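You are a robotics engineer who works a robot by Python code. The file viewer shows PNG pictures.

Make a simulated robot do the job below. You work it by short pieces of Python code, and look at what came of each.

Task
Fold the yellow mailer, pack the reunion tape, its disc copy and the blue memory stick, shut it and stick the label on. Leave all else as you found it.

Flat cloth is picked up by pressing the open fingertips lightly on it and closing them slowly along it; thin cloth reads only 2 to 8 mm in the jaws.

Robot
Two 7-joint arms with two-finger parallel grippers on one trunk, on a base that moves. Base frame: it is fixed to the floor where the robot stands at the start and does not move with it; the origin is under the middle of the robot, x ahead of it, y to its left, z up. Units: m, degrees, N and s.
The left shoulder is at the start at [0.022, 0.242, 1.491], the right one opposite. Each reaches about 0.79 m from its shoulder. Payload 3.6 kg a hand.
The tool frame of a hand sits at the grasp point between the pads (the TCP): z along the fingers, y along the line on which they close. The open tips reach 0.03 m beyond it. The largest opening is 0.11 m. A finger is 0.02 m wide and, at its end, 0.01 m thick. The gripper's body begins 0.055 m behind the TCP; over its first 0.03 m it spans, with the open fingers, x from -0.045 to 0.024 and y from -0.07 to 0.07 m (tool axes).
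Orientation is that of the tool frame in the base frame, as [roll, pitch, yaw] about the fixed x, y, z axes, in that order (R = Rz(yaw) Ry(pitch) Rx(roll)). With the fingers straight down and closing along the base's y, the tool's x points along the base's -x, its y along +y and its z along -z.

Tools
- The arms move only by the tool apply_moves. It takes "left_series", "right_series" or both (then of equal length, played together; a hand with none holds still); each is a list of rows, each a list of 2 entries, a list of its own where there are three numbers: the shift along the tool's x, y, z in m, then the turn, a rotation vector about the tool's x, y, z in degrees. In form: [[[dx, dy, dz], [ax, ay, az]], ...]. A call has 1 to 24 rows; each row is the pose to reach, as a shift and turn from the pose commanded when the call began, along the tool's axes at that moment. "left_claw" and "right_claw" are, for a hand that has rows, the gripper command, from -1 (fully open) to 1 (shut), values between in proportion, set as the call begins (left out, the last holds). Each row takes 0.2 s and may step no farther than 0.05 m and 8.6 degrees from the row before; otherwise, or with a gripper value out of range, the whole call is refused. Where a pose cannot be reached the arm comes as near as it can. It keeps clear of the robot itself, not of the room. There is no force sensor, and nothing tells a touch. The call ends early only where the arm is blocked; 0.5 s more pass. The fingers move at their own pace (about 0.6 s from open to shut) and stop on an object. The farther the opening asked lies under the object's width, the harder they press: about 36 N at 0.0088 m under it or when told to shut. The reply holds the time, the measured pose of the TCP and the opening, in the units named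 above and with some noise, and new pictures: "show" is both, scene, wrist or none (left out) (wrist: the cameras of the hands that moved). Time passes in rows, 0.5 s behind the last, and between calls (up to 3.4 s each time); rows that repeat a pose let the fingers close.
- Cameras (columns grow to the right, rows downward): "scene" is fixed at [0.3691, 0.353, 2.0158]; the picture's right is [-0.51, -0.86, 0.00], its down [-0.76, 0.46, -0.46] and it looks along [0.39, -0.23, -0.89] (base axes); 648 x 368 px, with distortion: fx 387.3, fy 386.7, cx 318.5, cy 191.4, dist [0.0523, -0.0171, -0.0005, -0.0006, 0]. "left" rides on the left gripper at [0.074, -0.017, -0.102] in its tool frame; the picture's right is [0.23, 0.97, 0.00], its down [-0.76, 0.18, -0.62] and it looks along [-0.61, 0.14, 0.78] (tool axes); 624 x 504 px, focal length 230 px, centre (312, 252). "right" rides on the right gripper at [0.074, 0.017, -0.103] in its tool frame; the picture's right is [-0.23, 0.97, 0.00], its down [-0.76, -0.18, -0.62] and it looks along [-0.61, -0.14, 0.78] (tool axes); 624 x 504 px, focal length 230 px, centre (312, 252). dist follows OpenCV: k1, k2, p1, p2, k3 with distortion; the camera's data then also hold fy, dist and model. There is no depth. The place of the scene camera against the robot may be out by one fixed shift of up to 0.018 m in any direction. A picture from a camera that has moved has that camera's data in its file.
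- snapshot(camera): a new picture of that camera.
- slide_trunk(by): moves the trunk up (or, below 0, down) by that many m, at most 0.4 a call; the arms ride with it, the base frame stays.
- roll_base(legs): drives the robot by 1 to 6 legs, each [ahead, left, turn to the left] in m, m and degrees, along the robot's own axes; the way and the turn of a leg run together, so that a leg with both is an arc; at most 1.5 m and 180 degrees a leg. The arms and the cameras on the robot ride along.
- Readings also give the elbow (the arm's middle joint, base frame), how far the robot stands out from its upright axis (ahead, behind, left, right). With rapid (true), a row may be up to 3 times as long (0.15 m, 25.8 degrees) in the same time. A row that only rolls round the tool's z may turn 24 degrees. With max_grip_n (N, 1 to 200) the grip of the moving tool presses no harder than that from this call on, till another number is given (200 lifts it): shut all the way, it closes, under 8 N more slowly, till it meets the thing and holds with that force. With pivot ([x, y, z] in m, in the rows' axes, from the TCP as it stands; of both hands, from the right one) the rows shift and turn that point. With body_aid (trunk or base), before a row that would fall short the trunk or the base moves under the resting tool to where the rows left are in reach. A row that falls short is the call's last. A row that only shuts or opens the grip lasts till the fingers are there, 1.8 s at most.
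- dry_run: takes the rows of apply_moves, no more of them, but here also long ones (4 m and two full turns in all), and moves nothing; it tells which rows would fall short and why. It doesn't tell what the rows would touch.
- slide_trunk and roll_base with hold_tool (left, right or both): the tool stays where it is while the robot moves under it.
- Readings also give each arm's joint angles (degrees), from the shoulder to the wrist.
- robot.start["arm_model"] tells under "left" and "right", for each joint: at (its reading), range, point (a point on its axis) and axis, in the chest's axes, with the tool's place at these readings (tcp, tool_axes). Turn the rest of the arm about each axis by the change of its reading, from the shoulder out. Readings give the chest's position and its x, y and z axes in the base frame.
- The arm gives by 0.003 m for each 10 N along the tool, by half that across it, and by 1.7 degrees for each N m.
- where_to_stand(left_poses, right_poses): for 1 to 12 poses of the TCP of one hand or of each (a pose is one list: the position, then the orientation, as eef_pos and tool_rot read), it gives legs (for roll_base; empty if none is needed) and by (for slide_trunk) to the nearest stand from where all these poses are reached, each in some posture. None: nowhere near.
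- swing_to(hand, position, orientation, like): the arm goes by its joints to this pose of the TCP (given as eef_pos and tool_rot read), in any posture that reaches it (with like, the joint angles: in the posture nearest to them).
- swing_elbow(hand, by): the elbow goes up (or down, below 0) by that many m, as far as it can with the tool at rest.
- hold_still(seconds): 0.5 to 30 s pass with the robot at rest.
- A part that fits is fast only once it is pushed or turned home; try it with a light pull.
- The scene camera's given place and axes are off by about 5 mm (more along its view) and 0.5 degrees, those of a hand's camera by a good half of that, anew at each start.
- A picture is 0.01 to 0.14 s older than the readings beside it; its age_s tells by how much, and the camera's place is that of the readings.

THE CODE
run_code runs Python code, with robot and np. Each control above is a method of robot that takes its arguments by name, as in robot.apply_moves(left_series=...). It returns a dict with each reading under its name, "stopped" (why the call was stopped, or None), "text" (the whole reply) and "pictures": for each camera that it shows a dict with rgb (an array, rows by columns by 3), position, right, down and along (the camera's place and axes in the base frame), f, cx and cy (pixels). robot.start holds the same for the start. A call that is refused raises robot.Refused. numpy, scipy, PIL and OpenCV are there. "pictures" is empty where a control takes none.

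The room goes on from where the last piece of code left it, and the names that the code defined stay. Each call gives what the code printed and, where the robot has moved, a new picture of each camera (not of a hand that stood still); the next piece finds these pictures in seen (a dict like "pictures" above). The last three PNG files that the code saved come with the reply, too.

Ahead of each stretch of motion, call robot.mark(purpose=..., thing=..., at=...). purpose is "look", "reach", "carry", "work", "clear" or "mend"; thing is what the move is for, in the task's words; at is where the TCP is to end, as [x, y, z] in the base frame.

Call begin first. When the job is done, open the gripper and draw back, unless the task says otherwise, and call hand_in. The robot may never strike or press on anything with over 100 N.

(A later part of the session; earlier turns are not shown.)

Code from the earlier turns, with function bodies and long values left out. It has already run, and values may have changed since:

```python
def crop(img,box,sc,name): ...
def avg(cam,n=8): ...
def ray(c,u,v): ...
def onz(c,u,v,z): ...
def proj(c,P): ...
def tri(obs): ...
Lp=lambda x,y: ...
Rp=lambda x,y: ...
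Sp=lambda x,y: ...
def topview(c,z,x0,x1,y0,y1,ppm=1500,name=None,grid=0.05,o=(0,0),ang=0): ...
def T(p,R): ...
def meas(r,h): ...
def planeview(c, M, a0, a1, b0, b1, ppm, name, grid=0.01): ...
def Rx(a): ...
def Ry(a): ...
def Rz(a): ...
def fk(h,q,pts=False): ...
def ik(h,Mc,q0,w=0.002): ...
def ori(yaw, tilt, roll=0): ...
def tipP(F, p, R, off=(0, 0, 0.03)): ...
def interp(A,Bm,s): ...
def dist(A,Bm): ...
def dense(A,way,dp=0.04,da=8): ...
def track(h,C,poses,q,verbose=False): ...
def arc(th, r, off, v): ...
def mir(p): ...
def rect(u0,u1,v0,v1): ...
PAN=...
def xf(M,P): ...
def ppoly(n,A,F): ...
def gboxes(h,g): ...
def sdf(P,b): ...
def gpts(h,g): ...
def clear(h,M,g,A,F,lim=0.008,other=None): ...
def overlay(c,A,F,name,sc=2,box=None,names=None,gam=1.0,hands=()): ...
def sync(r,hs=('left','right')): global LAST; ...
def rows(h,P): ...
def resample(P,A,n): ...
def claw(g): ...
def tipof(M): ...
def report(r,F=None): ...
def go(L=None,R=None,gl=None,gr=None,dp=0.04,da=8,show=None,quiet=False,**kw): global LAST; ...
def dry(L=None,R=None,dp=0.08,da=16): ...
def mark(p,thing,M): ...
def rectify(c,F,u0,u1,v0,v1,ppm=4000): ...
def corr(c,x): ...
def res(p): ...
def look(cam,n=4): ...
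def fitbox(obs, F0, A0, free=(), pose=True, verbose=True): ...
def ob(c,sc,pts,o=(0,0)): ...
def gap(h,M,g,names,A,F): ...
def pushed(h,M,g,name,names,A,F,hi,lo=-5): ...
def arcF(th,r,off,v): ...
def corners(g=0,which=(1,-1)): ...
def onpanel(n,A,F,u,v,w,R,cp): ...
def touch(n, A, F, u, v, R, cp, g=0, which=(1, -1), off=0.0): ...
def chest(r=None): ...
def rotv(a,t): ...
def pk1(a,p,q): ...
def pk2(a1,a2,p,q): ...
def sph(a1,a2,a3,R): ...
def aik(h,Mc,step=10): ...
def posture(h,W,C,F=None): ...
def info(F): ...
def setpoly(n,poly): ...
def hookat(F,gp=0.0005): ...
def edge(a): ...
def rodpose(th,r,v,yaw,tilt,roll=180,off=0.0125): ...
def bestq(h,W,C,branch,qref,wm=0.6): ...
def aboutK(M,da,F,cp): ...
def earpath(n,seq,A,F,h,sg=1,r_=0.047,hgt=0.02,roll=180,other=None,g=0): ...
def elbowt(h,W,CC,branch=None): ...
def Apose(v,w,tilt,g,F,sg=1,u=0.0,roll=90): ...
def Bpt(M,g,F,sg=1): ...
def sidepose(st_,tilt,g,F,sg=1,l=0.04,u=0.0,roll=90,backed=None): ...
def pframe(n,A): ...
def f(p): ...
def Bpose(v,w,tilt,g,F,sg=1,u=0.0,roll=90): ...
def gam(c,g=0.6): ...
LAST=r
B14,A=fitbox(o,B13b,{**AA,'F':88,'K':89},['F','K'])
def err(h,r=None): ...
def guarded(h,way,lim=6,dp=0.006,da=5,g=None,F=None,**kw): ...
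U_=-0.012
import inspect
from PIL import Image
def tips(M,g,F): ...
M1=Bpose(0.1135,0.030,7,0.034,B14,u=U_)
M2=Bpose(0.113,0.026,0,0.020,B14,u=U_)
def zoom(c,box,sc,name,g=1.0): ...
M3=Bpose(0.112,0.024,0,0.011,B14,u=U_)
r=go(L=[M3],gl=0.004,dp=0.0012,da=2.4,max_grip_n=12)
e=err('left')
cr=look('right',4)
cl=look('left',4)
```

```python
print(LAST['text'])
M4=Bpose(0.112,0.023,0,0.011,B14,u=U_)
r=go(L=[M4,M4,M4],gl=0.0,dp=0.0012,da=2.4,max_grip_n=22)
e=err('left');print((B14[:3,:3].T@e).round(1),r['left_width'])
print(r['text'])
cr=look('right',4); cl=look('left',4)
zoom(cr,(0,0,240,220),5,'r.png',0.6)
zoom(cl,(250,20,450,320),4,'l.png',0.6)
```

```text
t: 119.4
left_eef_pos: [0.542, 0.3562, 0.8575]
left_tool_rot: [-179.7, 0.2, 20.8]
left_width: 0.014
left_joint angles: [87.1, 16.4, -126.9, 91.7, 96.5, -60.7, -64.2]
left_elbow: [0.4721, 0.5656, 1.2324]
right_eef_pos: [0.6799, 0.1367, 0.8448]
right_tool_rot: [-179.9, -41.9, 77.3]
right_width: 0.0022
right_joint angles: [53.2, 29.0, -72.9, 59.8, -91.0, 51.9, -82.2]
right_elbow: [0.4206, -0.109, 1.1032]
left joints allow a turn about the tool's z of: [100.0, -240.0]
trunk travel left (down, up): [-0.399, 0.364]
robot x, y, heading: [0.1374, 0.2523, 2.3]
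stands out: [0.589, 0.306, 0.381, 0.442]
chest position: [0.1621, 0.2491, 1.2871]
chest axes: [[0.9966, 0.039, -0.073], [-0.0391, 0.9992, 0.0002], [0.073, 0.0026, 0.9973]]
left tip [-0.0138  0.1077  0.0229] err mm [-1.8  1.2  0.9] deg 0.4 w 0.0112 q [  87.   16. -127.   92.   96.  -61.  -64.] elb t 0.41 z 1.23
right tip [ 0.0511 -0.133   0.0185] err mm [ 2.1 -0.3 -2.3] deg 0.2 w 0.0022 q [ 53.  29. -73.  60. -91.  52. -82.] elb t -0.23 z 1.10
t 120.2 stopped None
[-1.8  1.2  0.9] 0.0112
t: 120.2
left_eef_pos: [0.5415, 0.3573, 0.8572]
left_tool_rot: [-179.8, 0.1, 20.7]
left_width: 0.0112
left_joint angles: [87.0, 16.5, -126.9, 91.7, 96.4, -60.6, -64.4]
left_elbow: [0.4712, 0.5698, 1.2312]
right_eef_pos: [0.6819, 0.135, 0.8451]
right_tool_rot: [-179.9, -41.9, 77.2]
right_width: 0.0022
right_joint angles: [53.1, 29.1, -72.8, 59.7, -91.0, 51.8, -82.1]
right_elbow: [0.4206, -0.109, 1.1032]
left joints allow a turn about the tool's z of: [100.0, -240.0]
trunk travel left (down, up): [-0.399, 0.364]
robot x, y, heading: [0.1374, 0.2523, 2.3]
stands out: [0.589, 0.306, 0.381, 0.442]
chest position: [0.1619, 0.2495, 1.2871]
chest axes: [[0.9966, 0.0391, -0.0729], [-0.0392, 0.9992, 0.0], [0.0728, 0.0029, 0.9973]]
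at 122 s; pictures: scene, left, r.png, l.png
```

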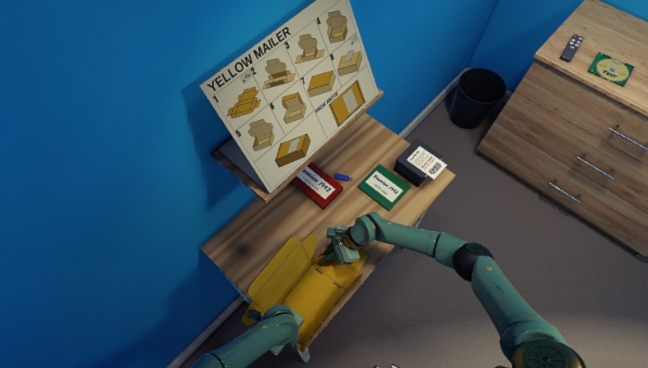

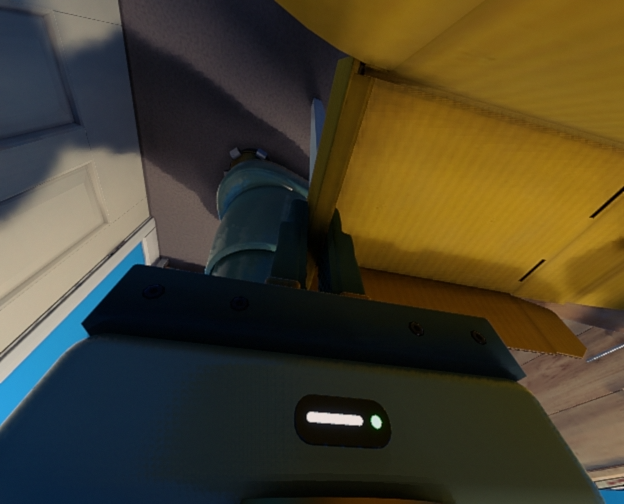

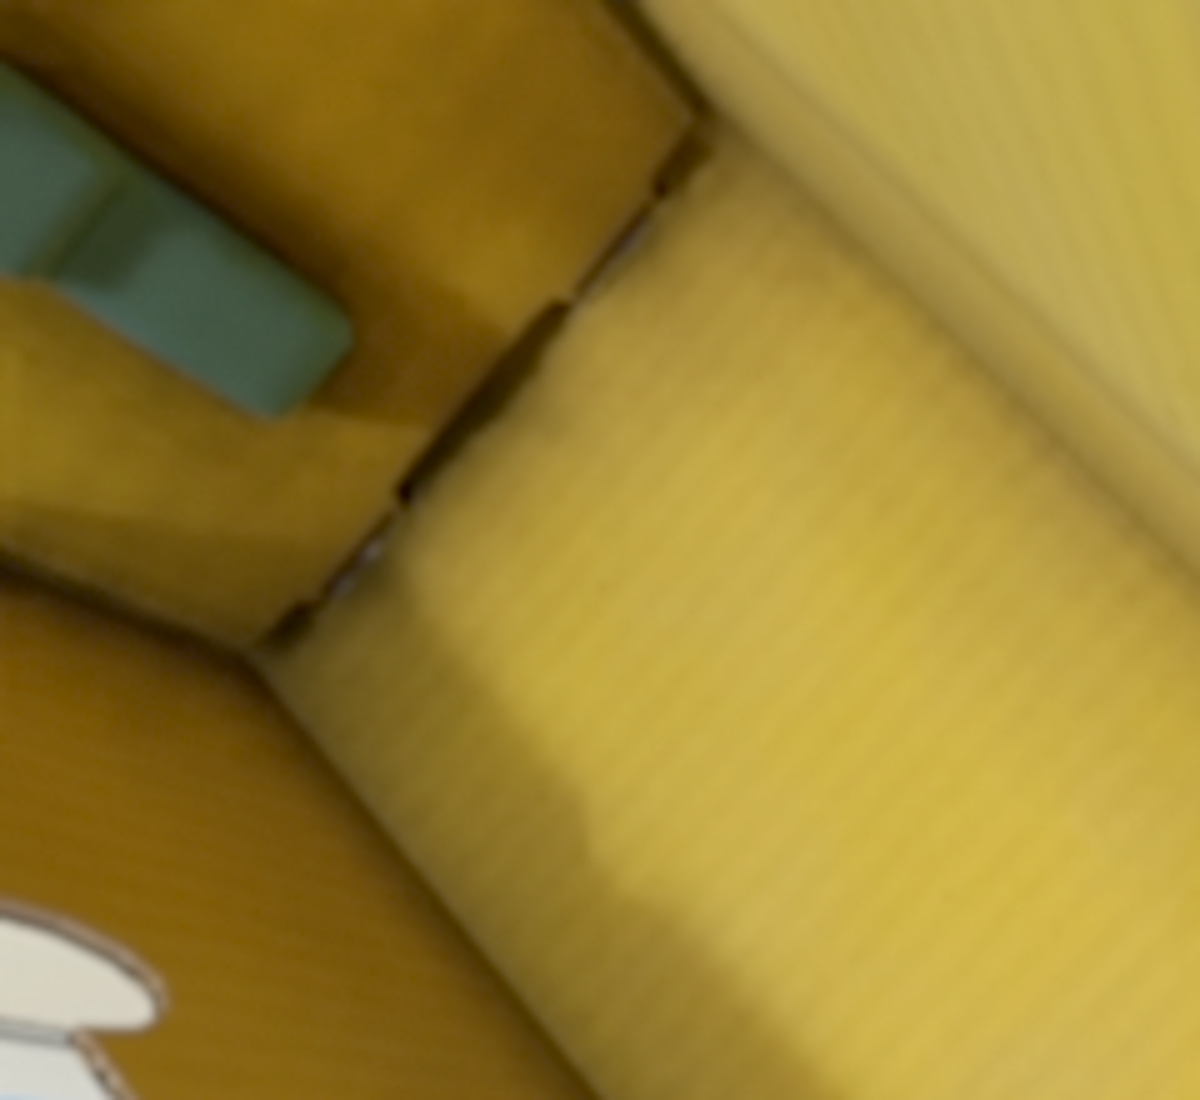

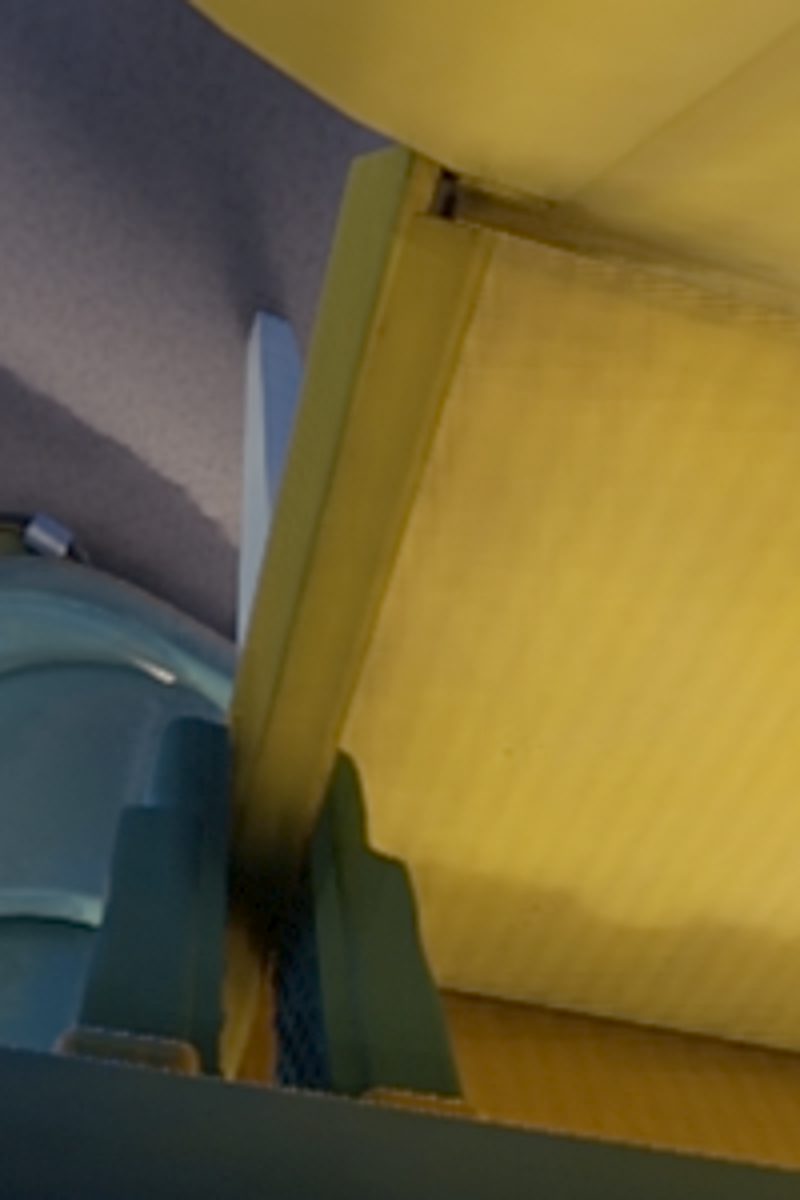

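```python
M5=Bpose(0.1125,0.017,0,0.011,B14,u=U_)
mark('work','mailer left inner wall',M5)
r=go(L=[M5],gl=0.0,dp=0.0012,da=2.4,max_grip_n=12)
e=err('left');print((B14[:3,:3].T@e).round(1),r['left_width'])
print(r['text'][:300])
cr=look('right',4); cl=look('left',4)
zoom(cr,(0,0,240,220),5,'r.png',0.6)
zoom(cl,(250,20,450,320),4,'l.png',0.6)
```

```text
left tip [-0.0128  0.1067  0.0207] err mm [-0.8 -0.3  4.7] deg 0.4 w 0.009 q [  85.   17. -125.   91.   96.  -62.  -64.] elb t 0.41 z 1.22
right tip [ 0.0502 -0.1325  0.0183] err mm [ 1.2  0.1 -2.5] deg 0.3 w 0.0022 q [ 53.  29. -73.  60. -91.  52. -82.] elb t -0.23 z 1.10
t 123.2 stopped None
[-0.8 -0.3  4.7] 0.009
t: 123.2
left_eef_pos: [0.5428, 0.3568, 0.855]
left_tool_rot: [-179.9, 0.1, 20.8]
left_width: 0.009
left_joint angles: [85.4, 17.3, -125.1, 91.3, 95.5, -62.2, -64.2]
left_elbow: [0.468, 0.5737, 1.2246]
right_eef_pos: [0.6808, 0.1351, 0.8449]
right_tool_rot: [179.9, -41.9, 77.2]
right_width: 0.0022
r
at 123 s; pictures: scene, r.png, l.png
```

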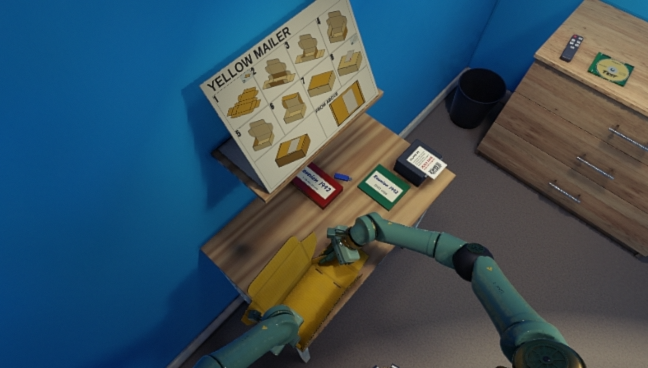

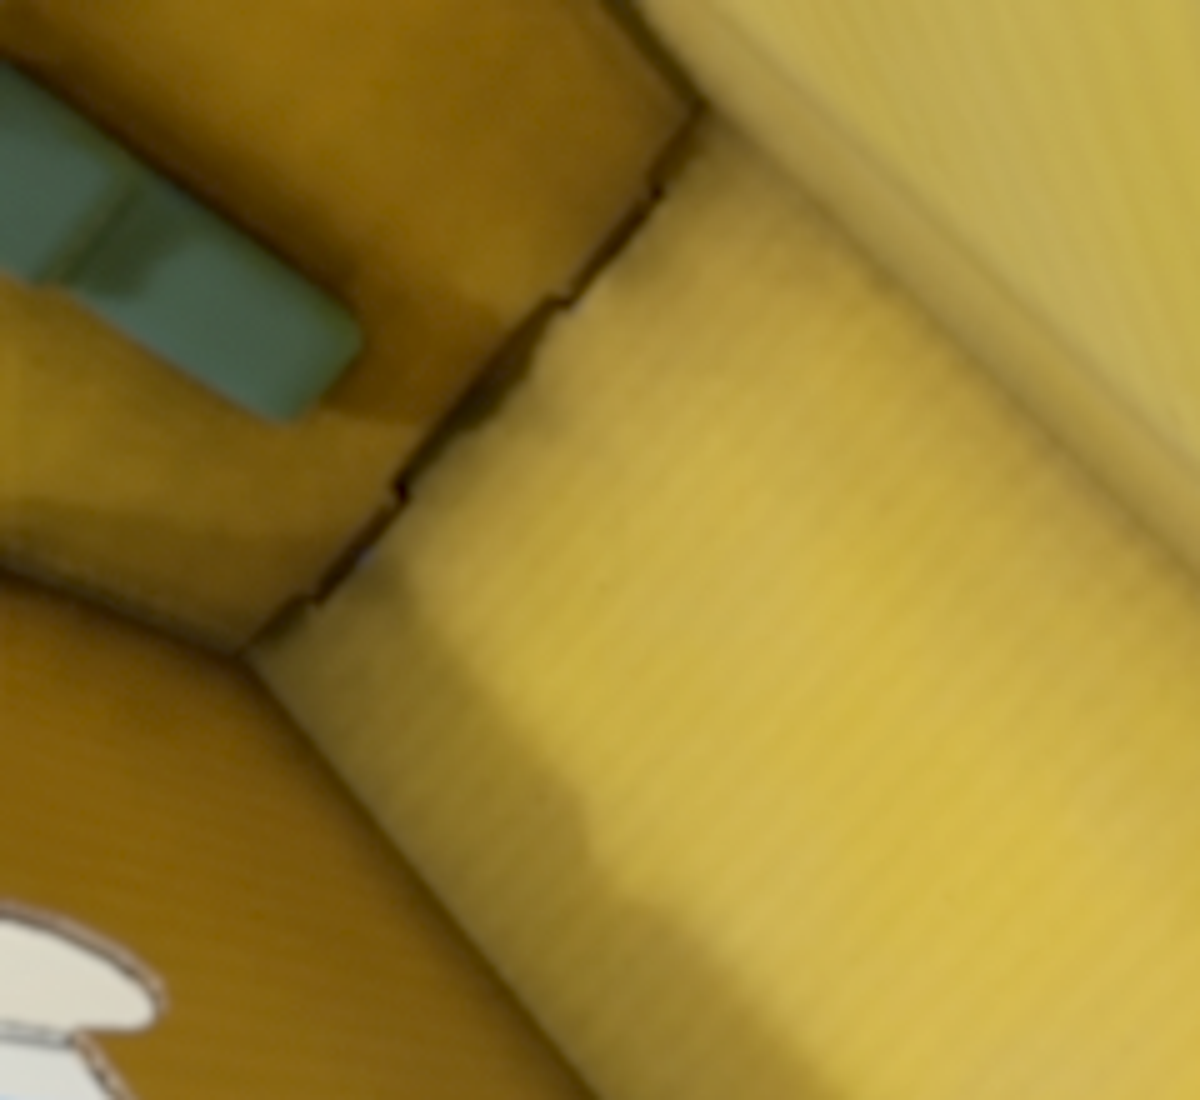

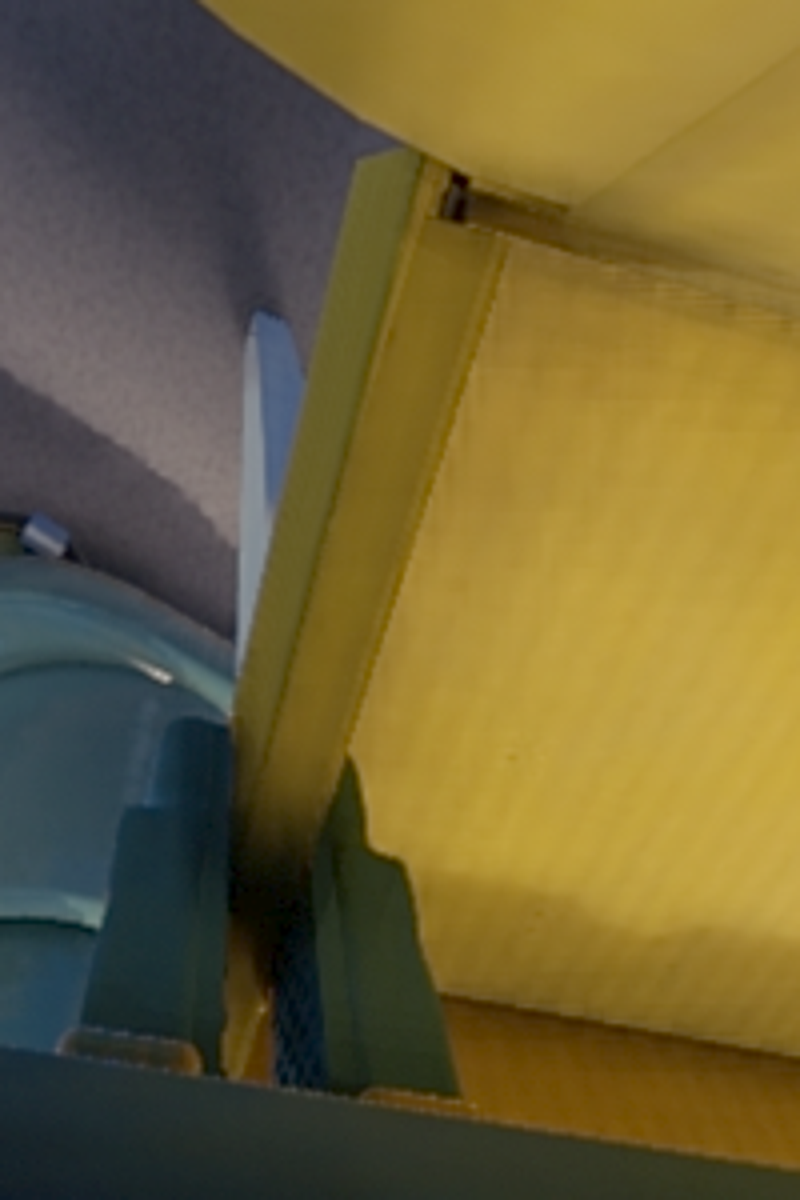

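```python
print(LAST['text'][300:])
M6=Bpose(0.1125,0.0135,0,0.011,B14,u=U_)
r=go(L=[M6],gl=0.0,dp=0.0012,da=2.4,max_grip_n=12)
e=err('left');print((B14[:3,:3].T@e).round(1),r['left_width'])
print(r['text'])
cr2=look('right',6); cl=look('left',4)
zoom(cr2,(30,0,170,150),8,'r.png',0.6)
zoom(cr,(30,0,170,150),8,'r0.png',0.6)
```

```text
ight_joint angles: [53.0, 29.1, -72.7, 59.7, -91.0, 51.7, -82.2]
right_elbow: [0.4206, -0.109, 1.1032]
left joints allow a turn about the tool's z of: [100.0, -240.0]
trunk travel left (down, up): [-0.399, 0.364]
robot x, y, heading: [0.1374, 0.2523, 2.3]
stands out: [0.589, 0.306, 0.385, 0.442]
chest position: [0.1616, 0.2495, 1.2876]
chest axes: [[0.9966, 0.0389, -0.0724], [-0.039, 0.9992, 0.0], [0.0723, 0.0029, 0.9974]]
left tip [-0.0139  0.1071  0.0173] err mm [-1.9  0.1  4.8] deg 0.4 w 0.0093 q [  85.   17. -125.   91.   95.  -62.  -65.] elb t 0.41 z 1.22
right tip [ 0.05   -0.1326  0.0184] err mm [ 1.   0.1 -2.4] deg 0.3 w 0.0022 q [ 53.  29. -73.  60. -91.  52. -82.] elb t -0.23 z 1.10
t 124.1 stopped None
[-1.9  0.1  4.8] 0.0093
t: 124.1
left_eef_pos: [0.5416, 0.3568, 0.8516]
left_tool_rot: [180.0, 0.1, 20.8]
left_width: 0.0093
left_joint angles: [84.9, 17.2, -125.0, 90.7, 95.2, -61.9, -64.6]
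left_elbow: [0.469, 0.5724, 1.2207]
right_eef_pos: [0.6806, 0.135, 0.845]
right_tool_rot: [180.0, -41.9, 77.1]
right_width: 0.0022
right_joint angles: [53.1, 29.1, -72.8, 59.7, -91.1, 51.6, -82.1]
right_elbow: [0.4206, -0.109, 1.1032]
left joints allow a turn about the tool's z of: [100.0, -240.0]
trunk travel left (down, up): [-0.399, 0.364]
robot x, y, heading: [0.1373, 0.2523, 2.3]
stands out: [0.589, 0.306, 0.385, 0.442]
chest position: [0.1616, 0.2474, 1.2871]
chest axes: [[0.9966, 0.039, -0.072], [-0.0391, 0.9992, 0.0001], [0.0719, 0.0027, 0.9974]]
at 124 s; pictures: scene, left, r.png, r0.png
```

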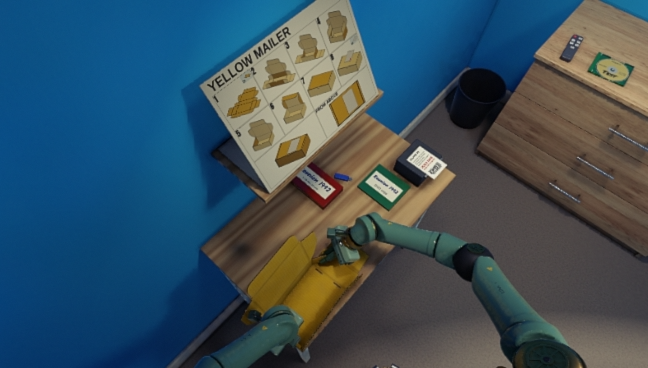

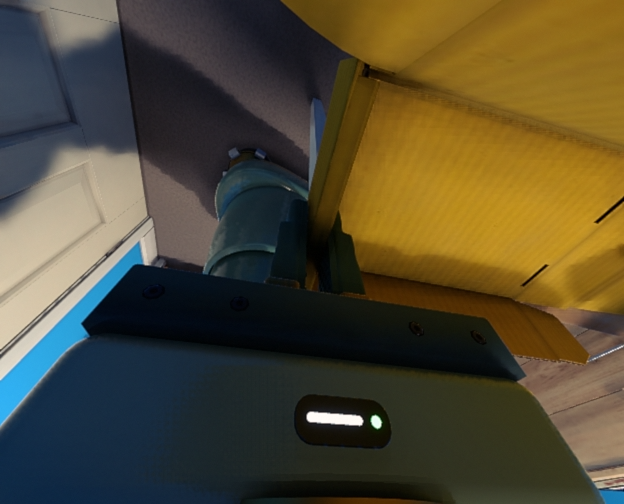

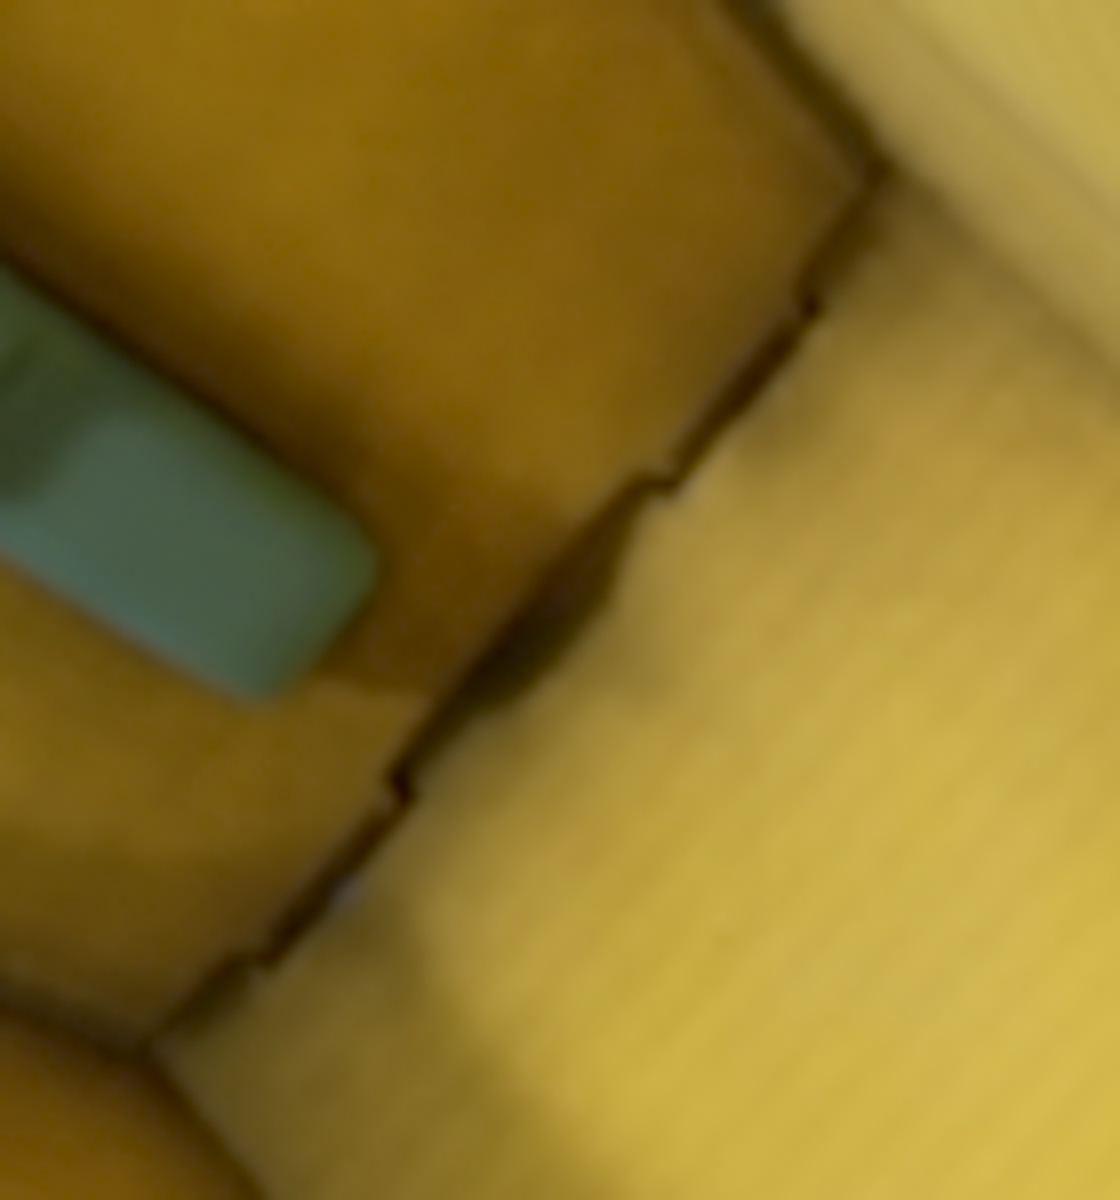

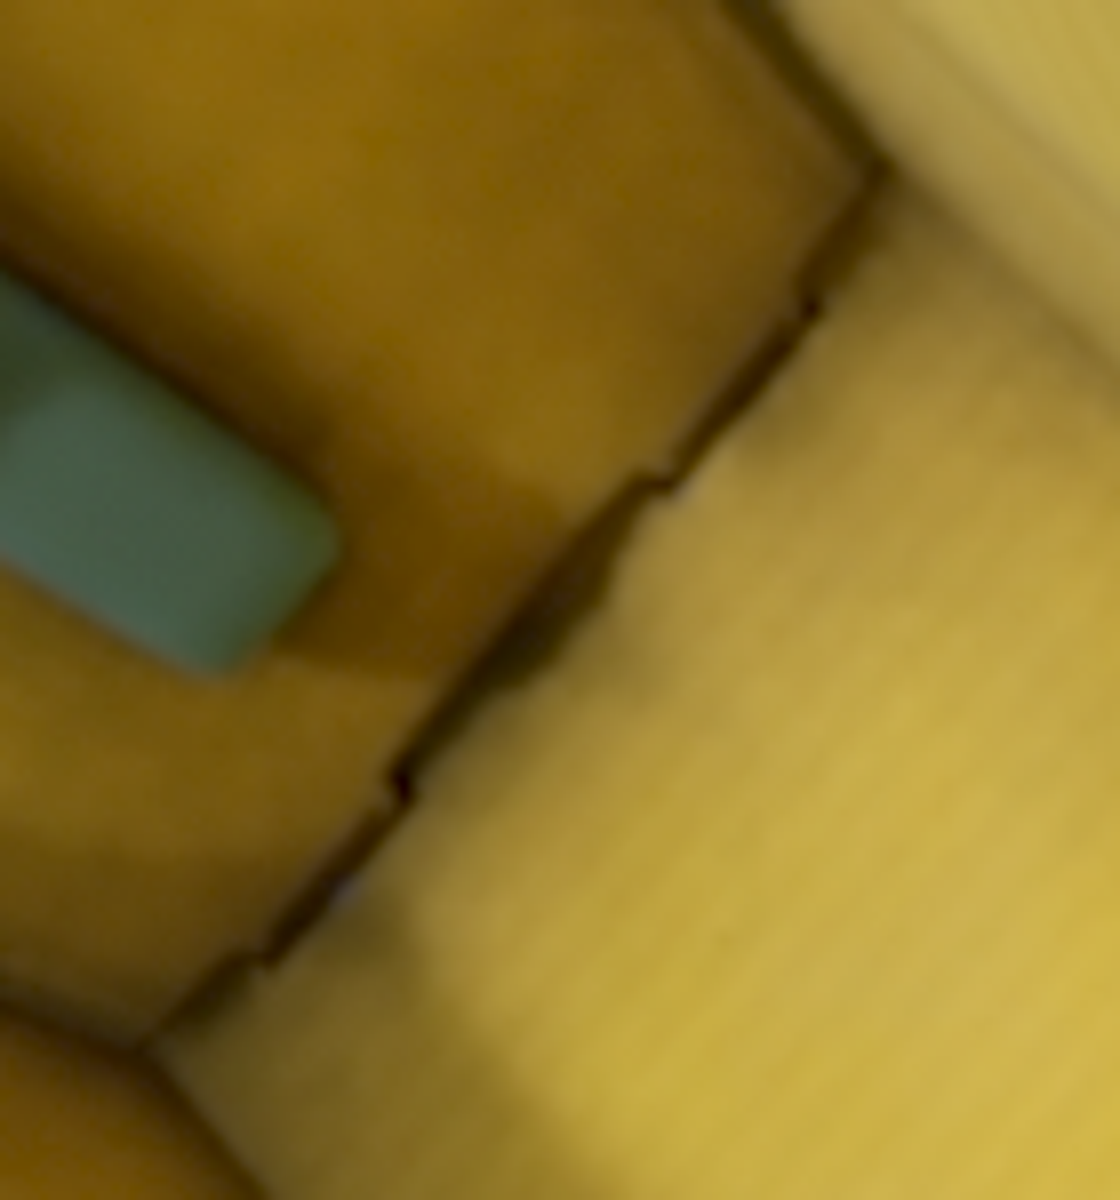

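```python
M7=Bpose(0.1125+0.008,0.020,0,0.027,B14,u=U_)
print(tips(M7,0.027,B14))
mark('work','mailer left inner wall',M7)
r=go(L=[M7],gl=0.027,dp=0.003,da=2.4,max_grip_n=200)
e=err('left');print((B14[:3,:3].T@e).round(1),r['left_width'])
cr3=look('right',6); cl=look('left',4)
zoom(cr3,(30,0,170,150),8,'r.png',0.6)
zoom(cl,(250,20,450,320),4,'l.png',0.6)
```

```text
[array([-0.012 ,  0.0935,  0.019 ]), array([-0.012 ,  0.1205,  0.019 ])]
left tip [-0.0135  0.1071  0.0173] err mm [-1.5  0.1 -1.7] deg 0.4 w 0.0271 q [  85.   17. -125.   91.   95.  -62.  -65.] elb t 0.41 z 1.22
right tip [ 0.0504 -0.1297  0.0198] err mm [ 1.4  3.  -0.9] deg 0.4 w 0.0022 q [ 53.  29. -73.  60. -91.  52. -83.] elb t -0.22 z 1.10
t 125.1 stopped None
[-1.5  0.1 -1.7] 0.0271
at 125 s; pictures: scene, left, r.png, l.png
```

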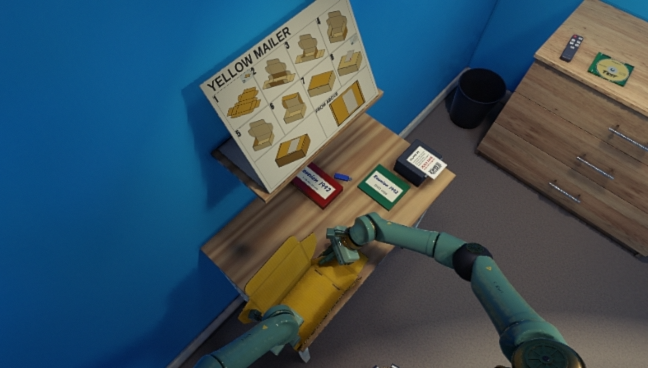

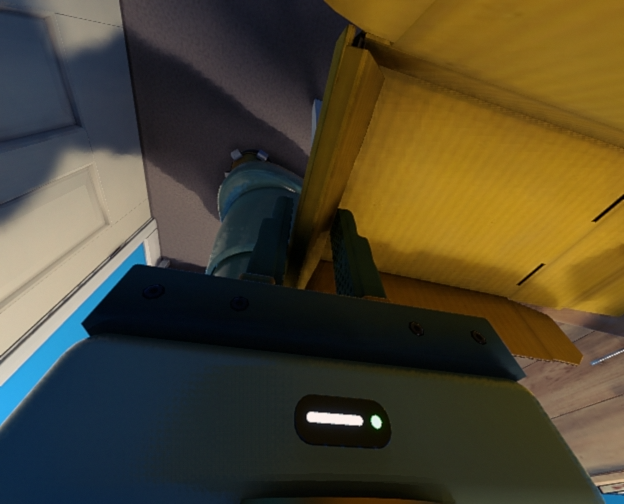

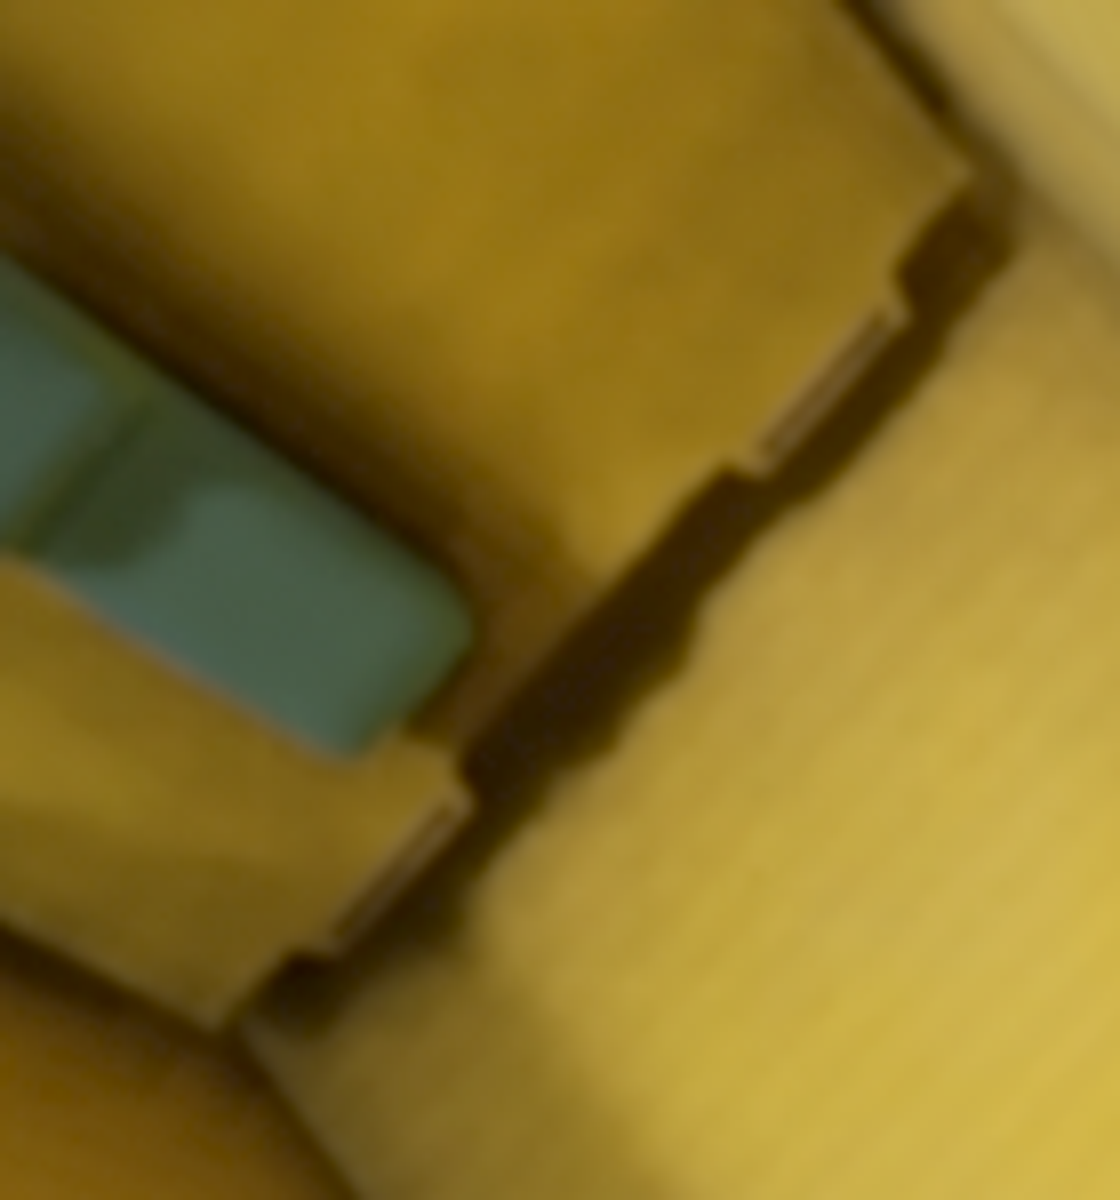

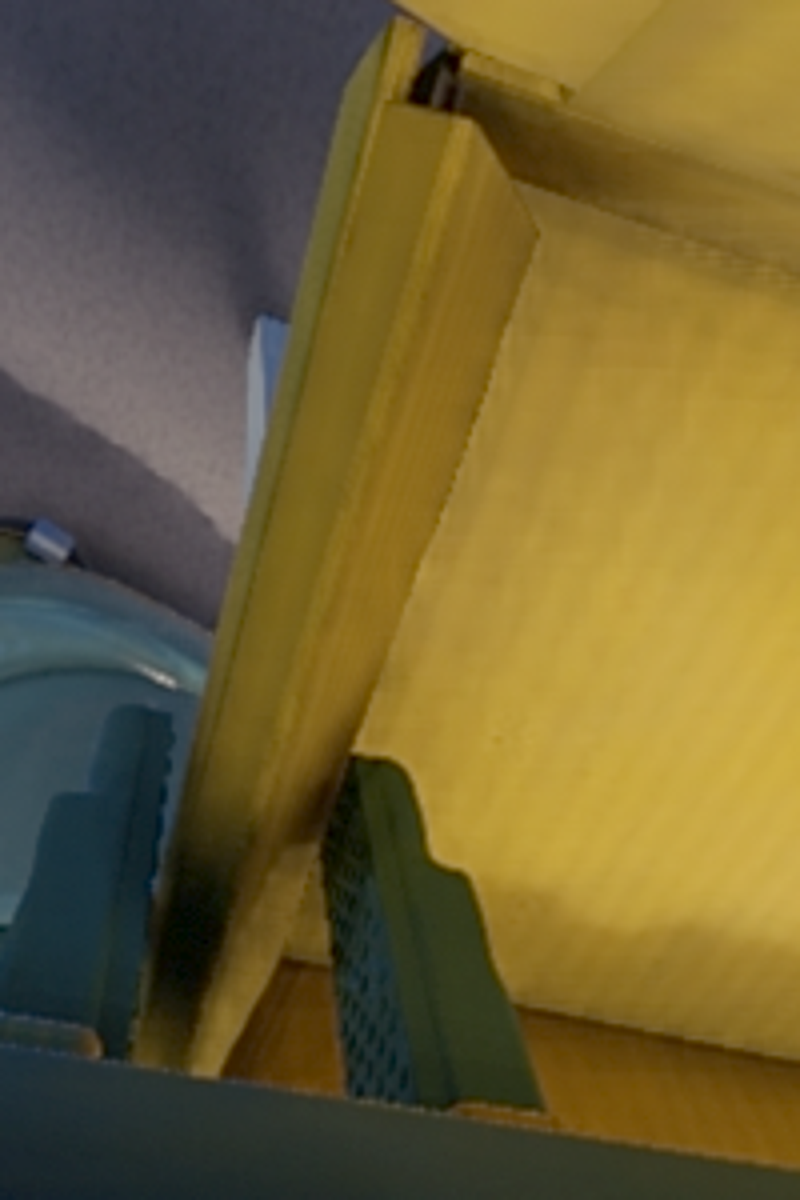

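```python
cs=look('scene',4)
A.update(oL=86,sL=80,iL=85)
overlay(cl,A,B14,'l.png',sc=2,gam=0.7)
overlay(cr3,A,B14,'r.png',sc=2,gam=0.7)
overlay(cs,A,B14,'s.png',sc=5,box=(220,210,400,368),gam=0.7)
print(PAN)
```

```text
{'base': (None, None, None, [(-0.067, -0.11), (0.067, -0.11), (0.067, 0.11), (-0.067, 0.11)]), 'F': ('base', (-0.067, 0), (0, 1, 0), [(-0.1285, -0.107), (-0.067, -0.107), (-0.067, 0.107), (-0.1285, 0.107)]), 'K': ('base', (0.067, 0), (0, -1, 0), [(0.067, -0.107), (0.13, -0.107), (0.13, 0.107), (0.067, 0.107)]), 'lid': ('K', (0.13, 0), (0, -1, 0), [(0.13, -0.099), (0.262, -0.099), (0.262, 0.099), (0.13, 0.099)]), 'tuck': ('lid', (0.262, 0), (0, -1, 0), [(0.262, -0.095), (0.3, -0.094), (0.313, -0.086), (0.318, -0.075), (0.318, 0.075), (0.313, 0.086), (0.3, 0.094), (0.262, 0.095)]), 'eFL': ('F', (0, 0.107), (1, 0, 0), [(-0.0695, 0.107), (-0.1265, 0.107), (-0.1235, 0.146), (-0.11, 0.17), (-0.0735, 0.17), (-0.0695, 0.165)]), 'eKL': ('K', (0, 0.107), (1, 0, 0), [(0.0695, 0.107), (0.1265, 0.107), (0.1235, 0.146), (0.11, 0.17), (0.0735, 0.17), (0.0695, 0.165)]), 'wL': ('lid', (0, 0.099), (1, 0, 0), [(0.133, 0.099), (0.254, 0.099), (0.235, 0.152), (0.19, 0.152), (0.172, 0.145), (0.15, 0.127), (0.135, 0.108)]), 'oL': ('base', (0, 0.11), (1, 0, 0), [(-0.0685, 0.11), (0.0685, 0.11), (0.0685, 0.173), (-0.0685, 0.173)]), 'sL': ('oL', (0, 0.173), (1, 0, 0), [(-0.064, 0.173), (0.064, 0.173), (0.064, 0.182), (-0.064, 0.182)]), 'iL': ('sL', (0, 0.182), (1, 0, 0), [(-0.0635, 0.182), (0.0635, 0.182), (0.06, 0.241), (0.046, 0.241), (0.045, 0.244), (0.026, 0.244), (0.025, 0.241), (-0.025, 0.241), (-0.026, 0.244), (-0.045, 0.244), (-0.046, 0.241), (-0.06, 0.241)]), 'eFR': ('F', (0, -0.107), (-1, 0, 0), [(-0.0695, -0.107), (-0.1265, -0.107), (-0.1235, -0.146), (-0.11, -0.17), (-0.0735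, -0.17), (-0.0695, -0.165)]), 'eKR': ('K', (0, -0.107), (-1, 0, 0), [(0.0695, -0.107), (0.1265, -0.107), (0.1235, -0.146), (0.11, -0.17), (0.0735, -0.17), (0.0695, -0.165)]), 'wR': ('lid', (0, -0.099), (-1, 0, 0), [(0.133, -0.099), (0.254, -0.099), (0.235, -0.152), (0.19, -0.152), (0.172, -0.145), (0.15, -0.127), (0.135, -0.108)]), 'oR': ('base', (0, -0.11), (-1, 0, 0), [(-0.0685, -0.11), (0.0685, -0.11), (0.0685, -0.173), (-0.0685, -0.173)]), 'sR': ('oR', (0, -0.173), (-1, 0, 0), [(-0.064, -0.173), (0.064, -0.173), (0.064, -0.182), (-0.064, -0.182)]), 'iR': ('sR', (0, -0.182), (-1, 0, 0), [(-0.0635, -0.182), (0.0635, -0.182), (0.06, -0.241), (0.046, -0.241), (0.045, -0.244), (0.026, -0.244), (0.025, -0.241), (-0.025, -0.241), (-0.026, -0.244), (-0.045, -0.244), (-0.046, -0.241), (-0.06, -0.241)])}
at 125 s; pictures: l.png, r.png, s.png
```

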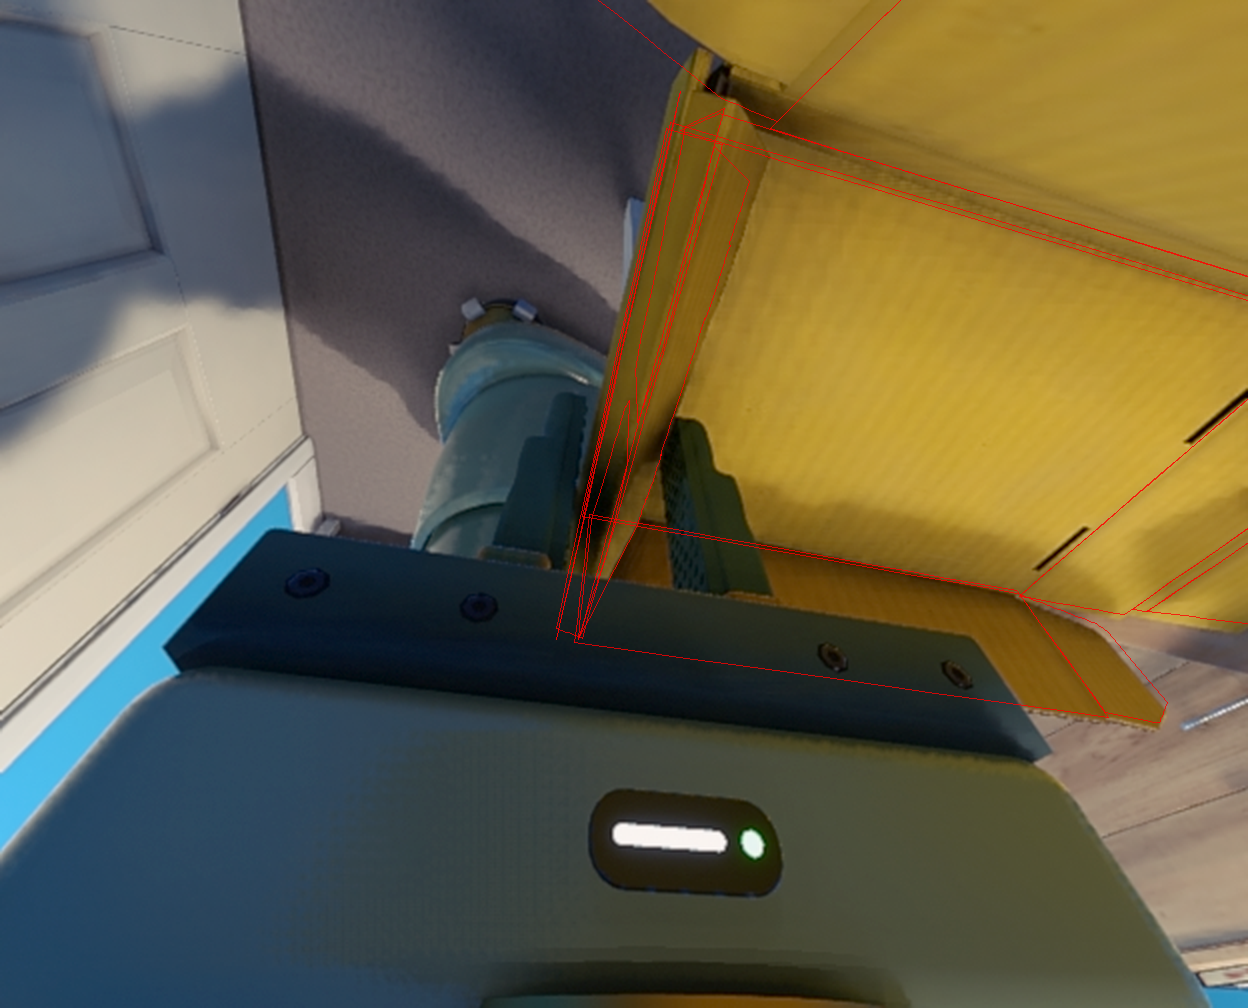

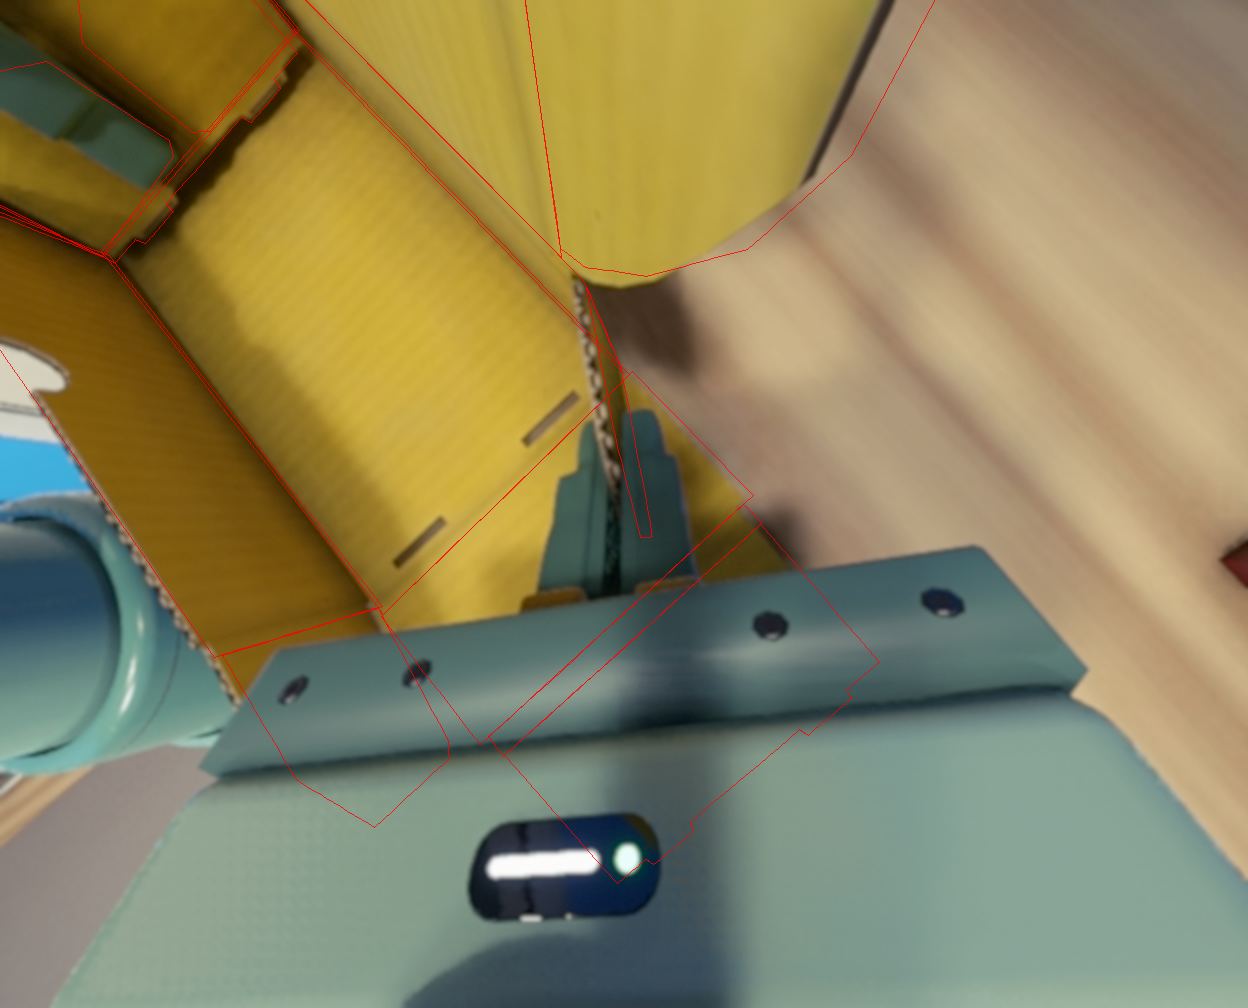

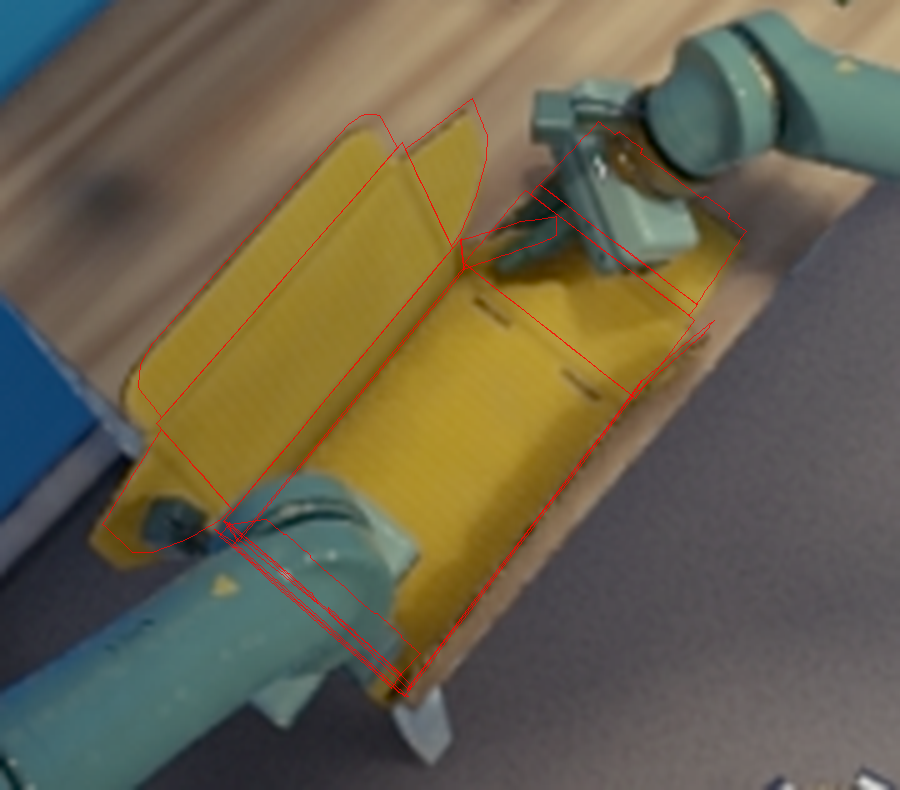

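```python
Mu=Bpose(0.1125,0.031,0,0.011,B14,u=U_)
mark('work','mailer left inner wall',Bpose(0.1125,0.021,0,0.011,B14,u=U_))
r=go(L=[Mu],gl=0.027,dp=0.012,quiet=True)
r=go(L=[Mu,Mu,Mu,Bpose(0.1125,0.028,0,0.011,B14,u=U_),Bpose(0.1125,0.025,0,0.011,B14,u=U_),Bpose(0.1125,0.021,0,0.011,B14,u=U_)],gl=0.0,dp=0.012,max_grip_n=200)
e=err('left');print((B14[:3,:3].T@e).round(1),r['left_width'])
cr4=look('right',6); cl4=look('left',4)
zoom(cr4,(30,0,170,150),8,'r.png',0.6)
zoom(cl4,(280,20,420,160),8,'l.png',0.6)
```

```text
left tip [-0.0136  0.1088  0.0261] err mm [-1.6  1.8  6.1] deg 1.1 w 0.0084 q [  86.   18. -124.   92.   96.  -63.  -66.] elb t 0.42 z 1.22
right tip [ 0.0516 -0.1351  0.0191] err mm [ 2.6 -2.4 -1.7] deg 0.8 w 0.0023 q [ 53.  29. -73.  59. -91.  52. -82.] elb t -0.23 z 1.10
t 128.1 stopped None
[-1.6  1.8  6.1] 0.0084
at 128 s; pictures: scene, right, left, r.png, l.png
```

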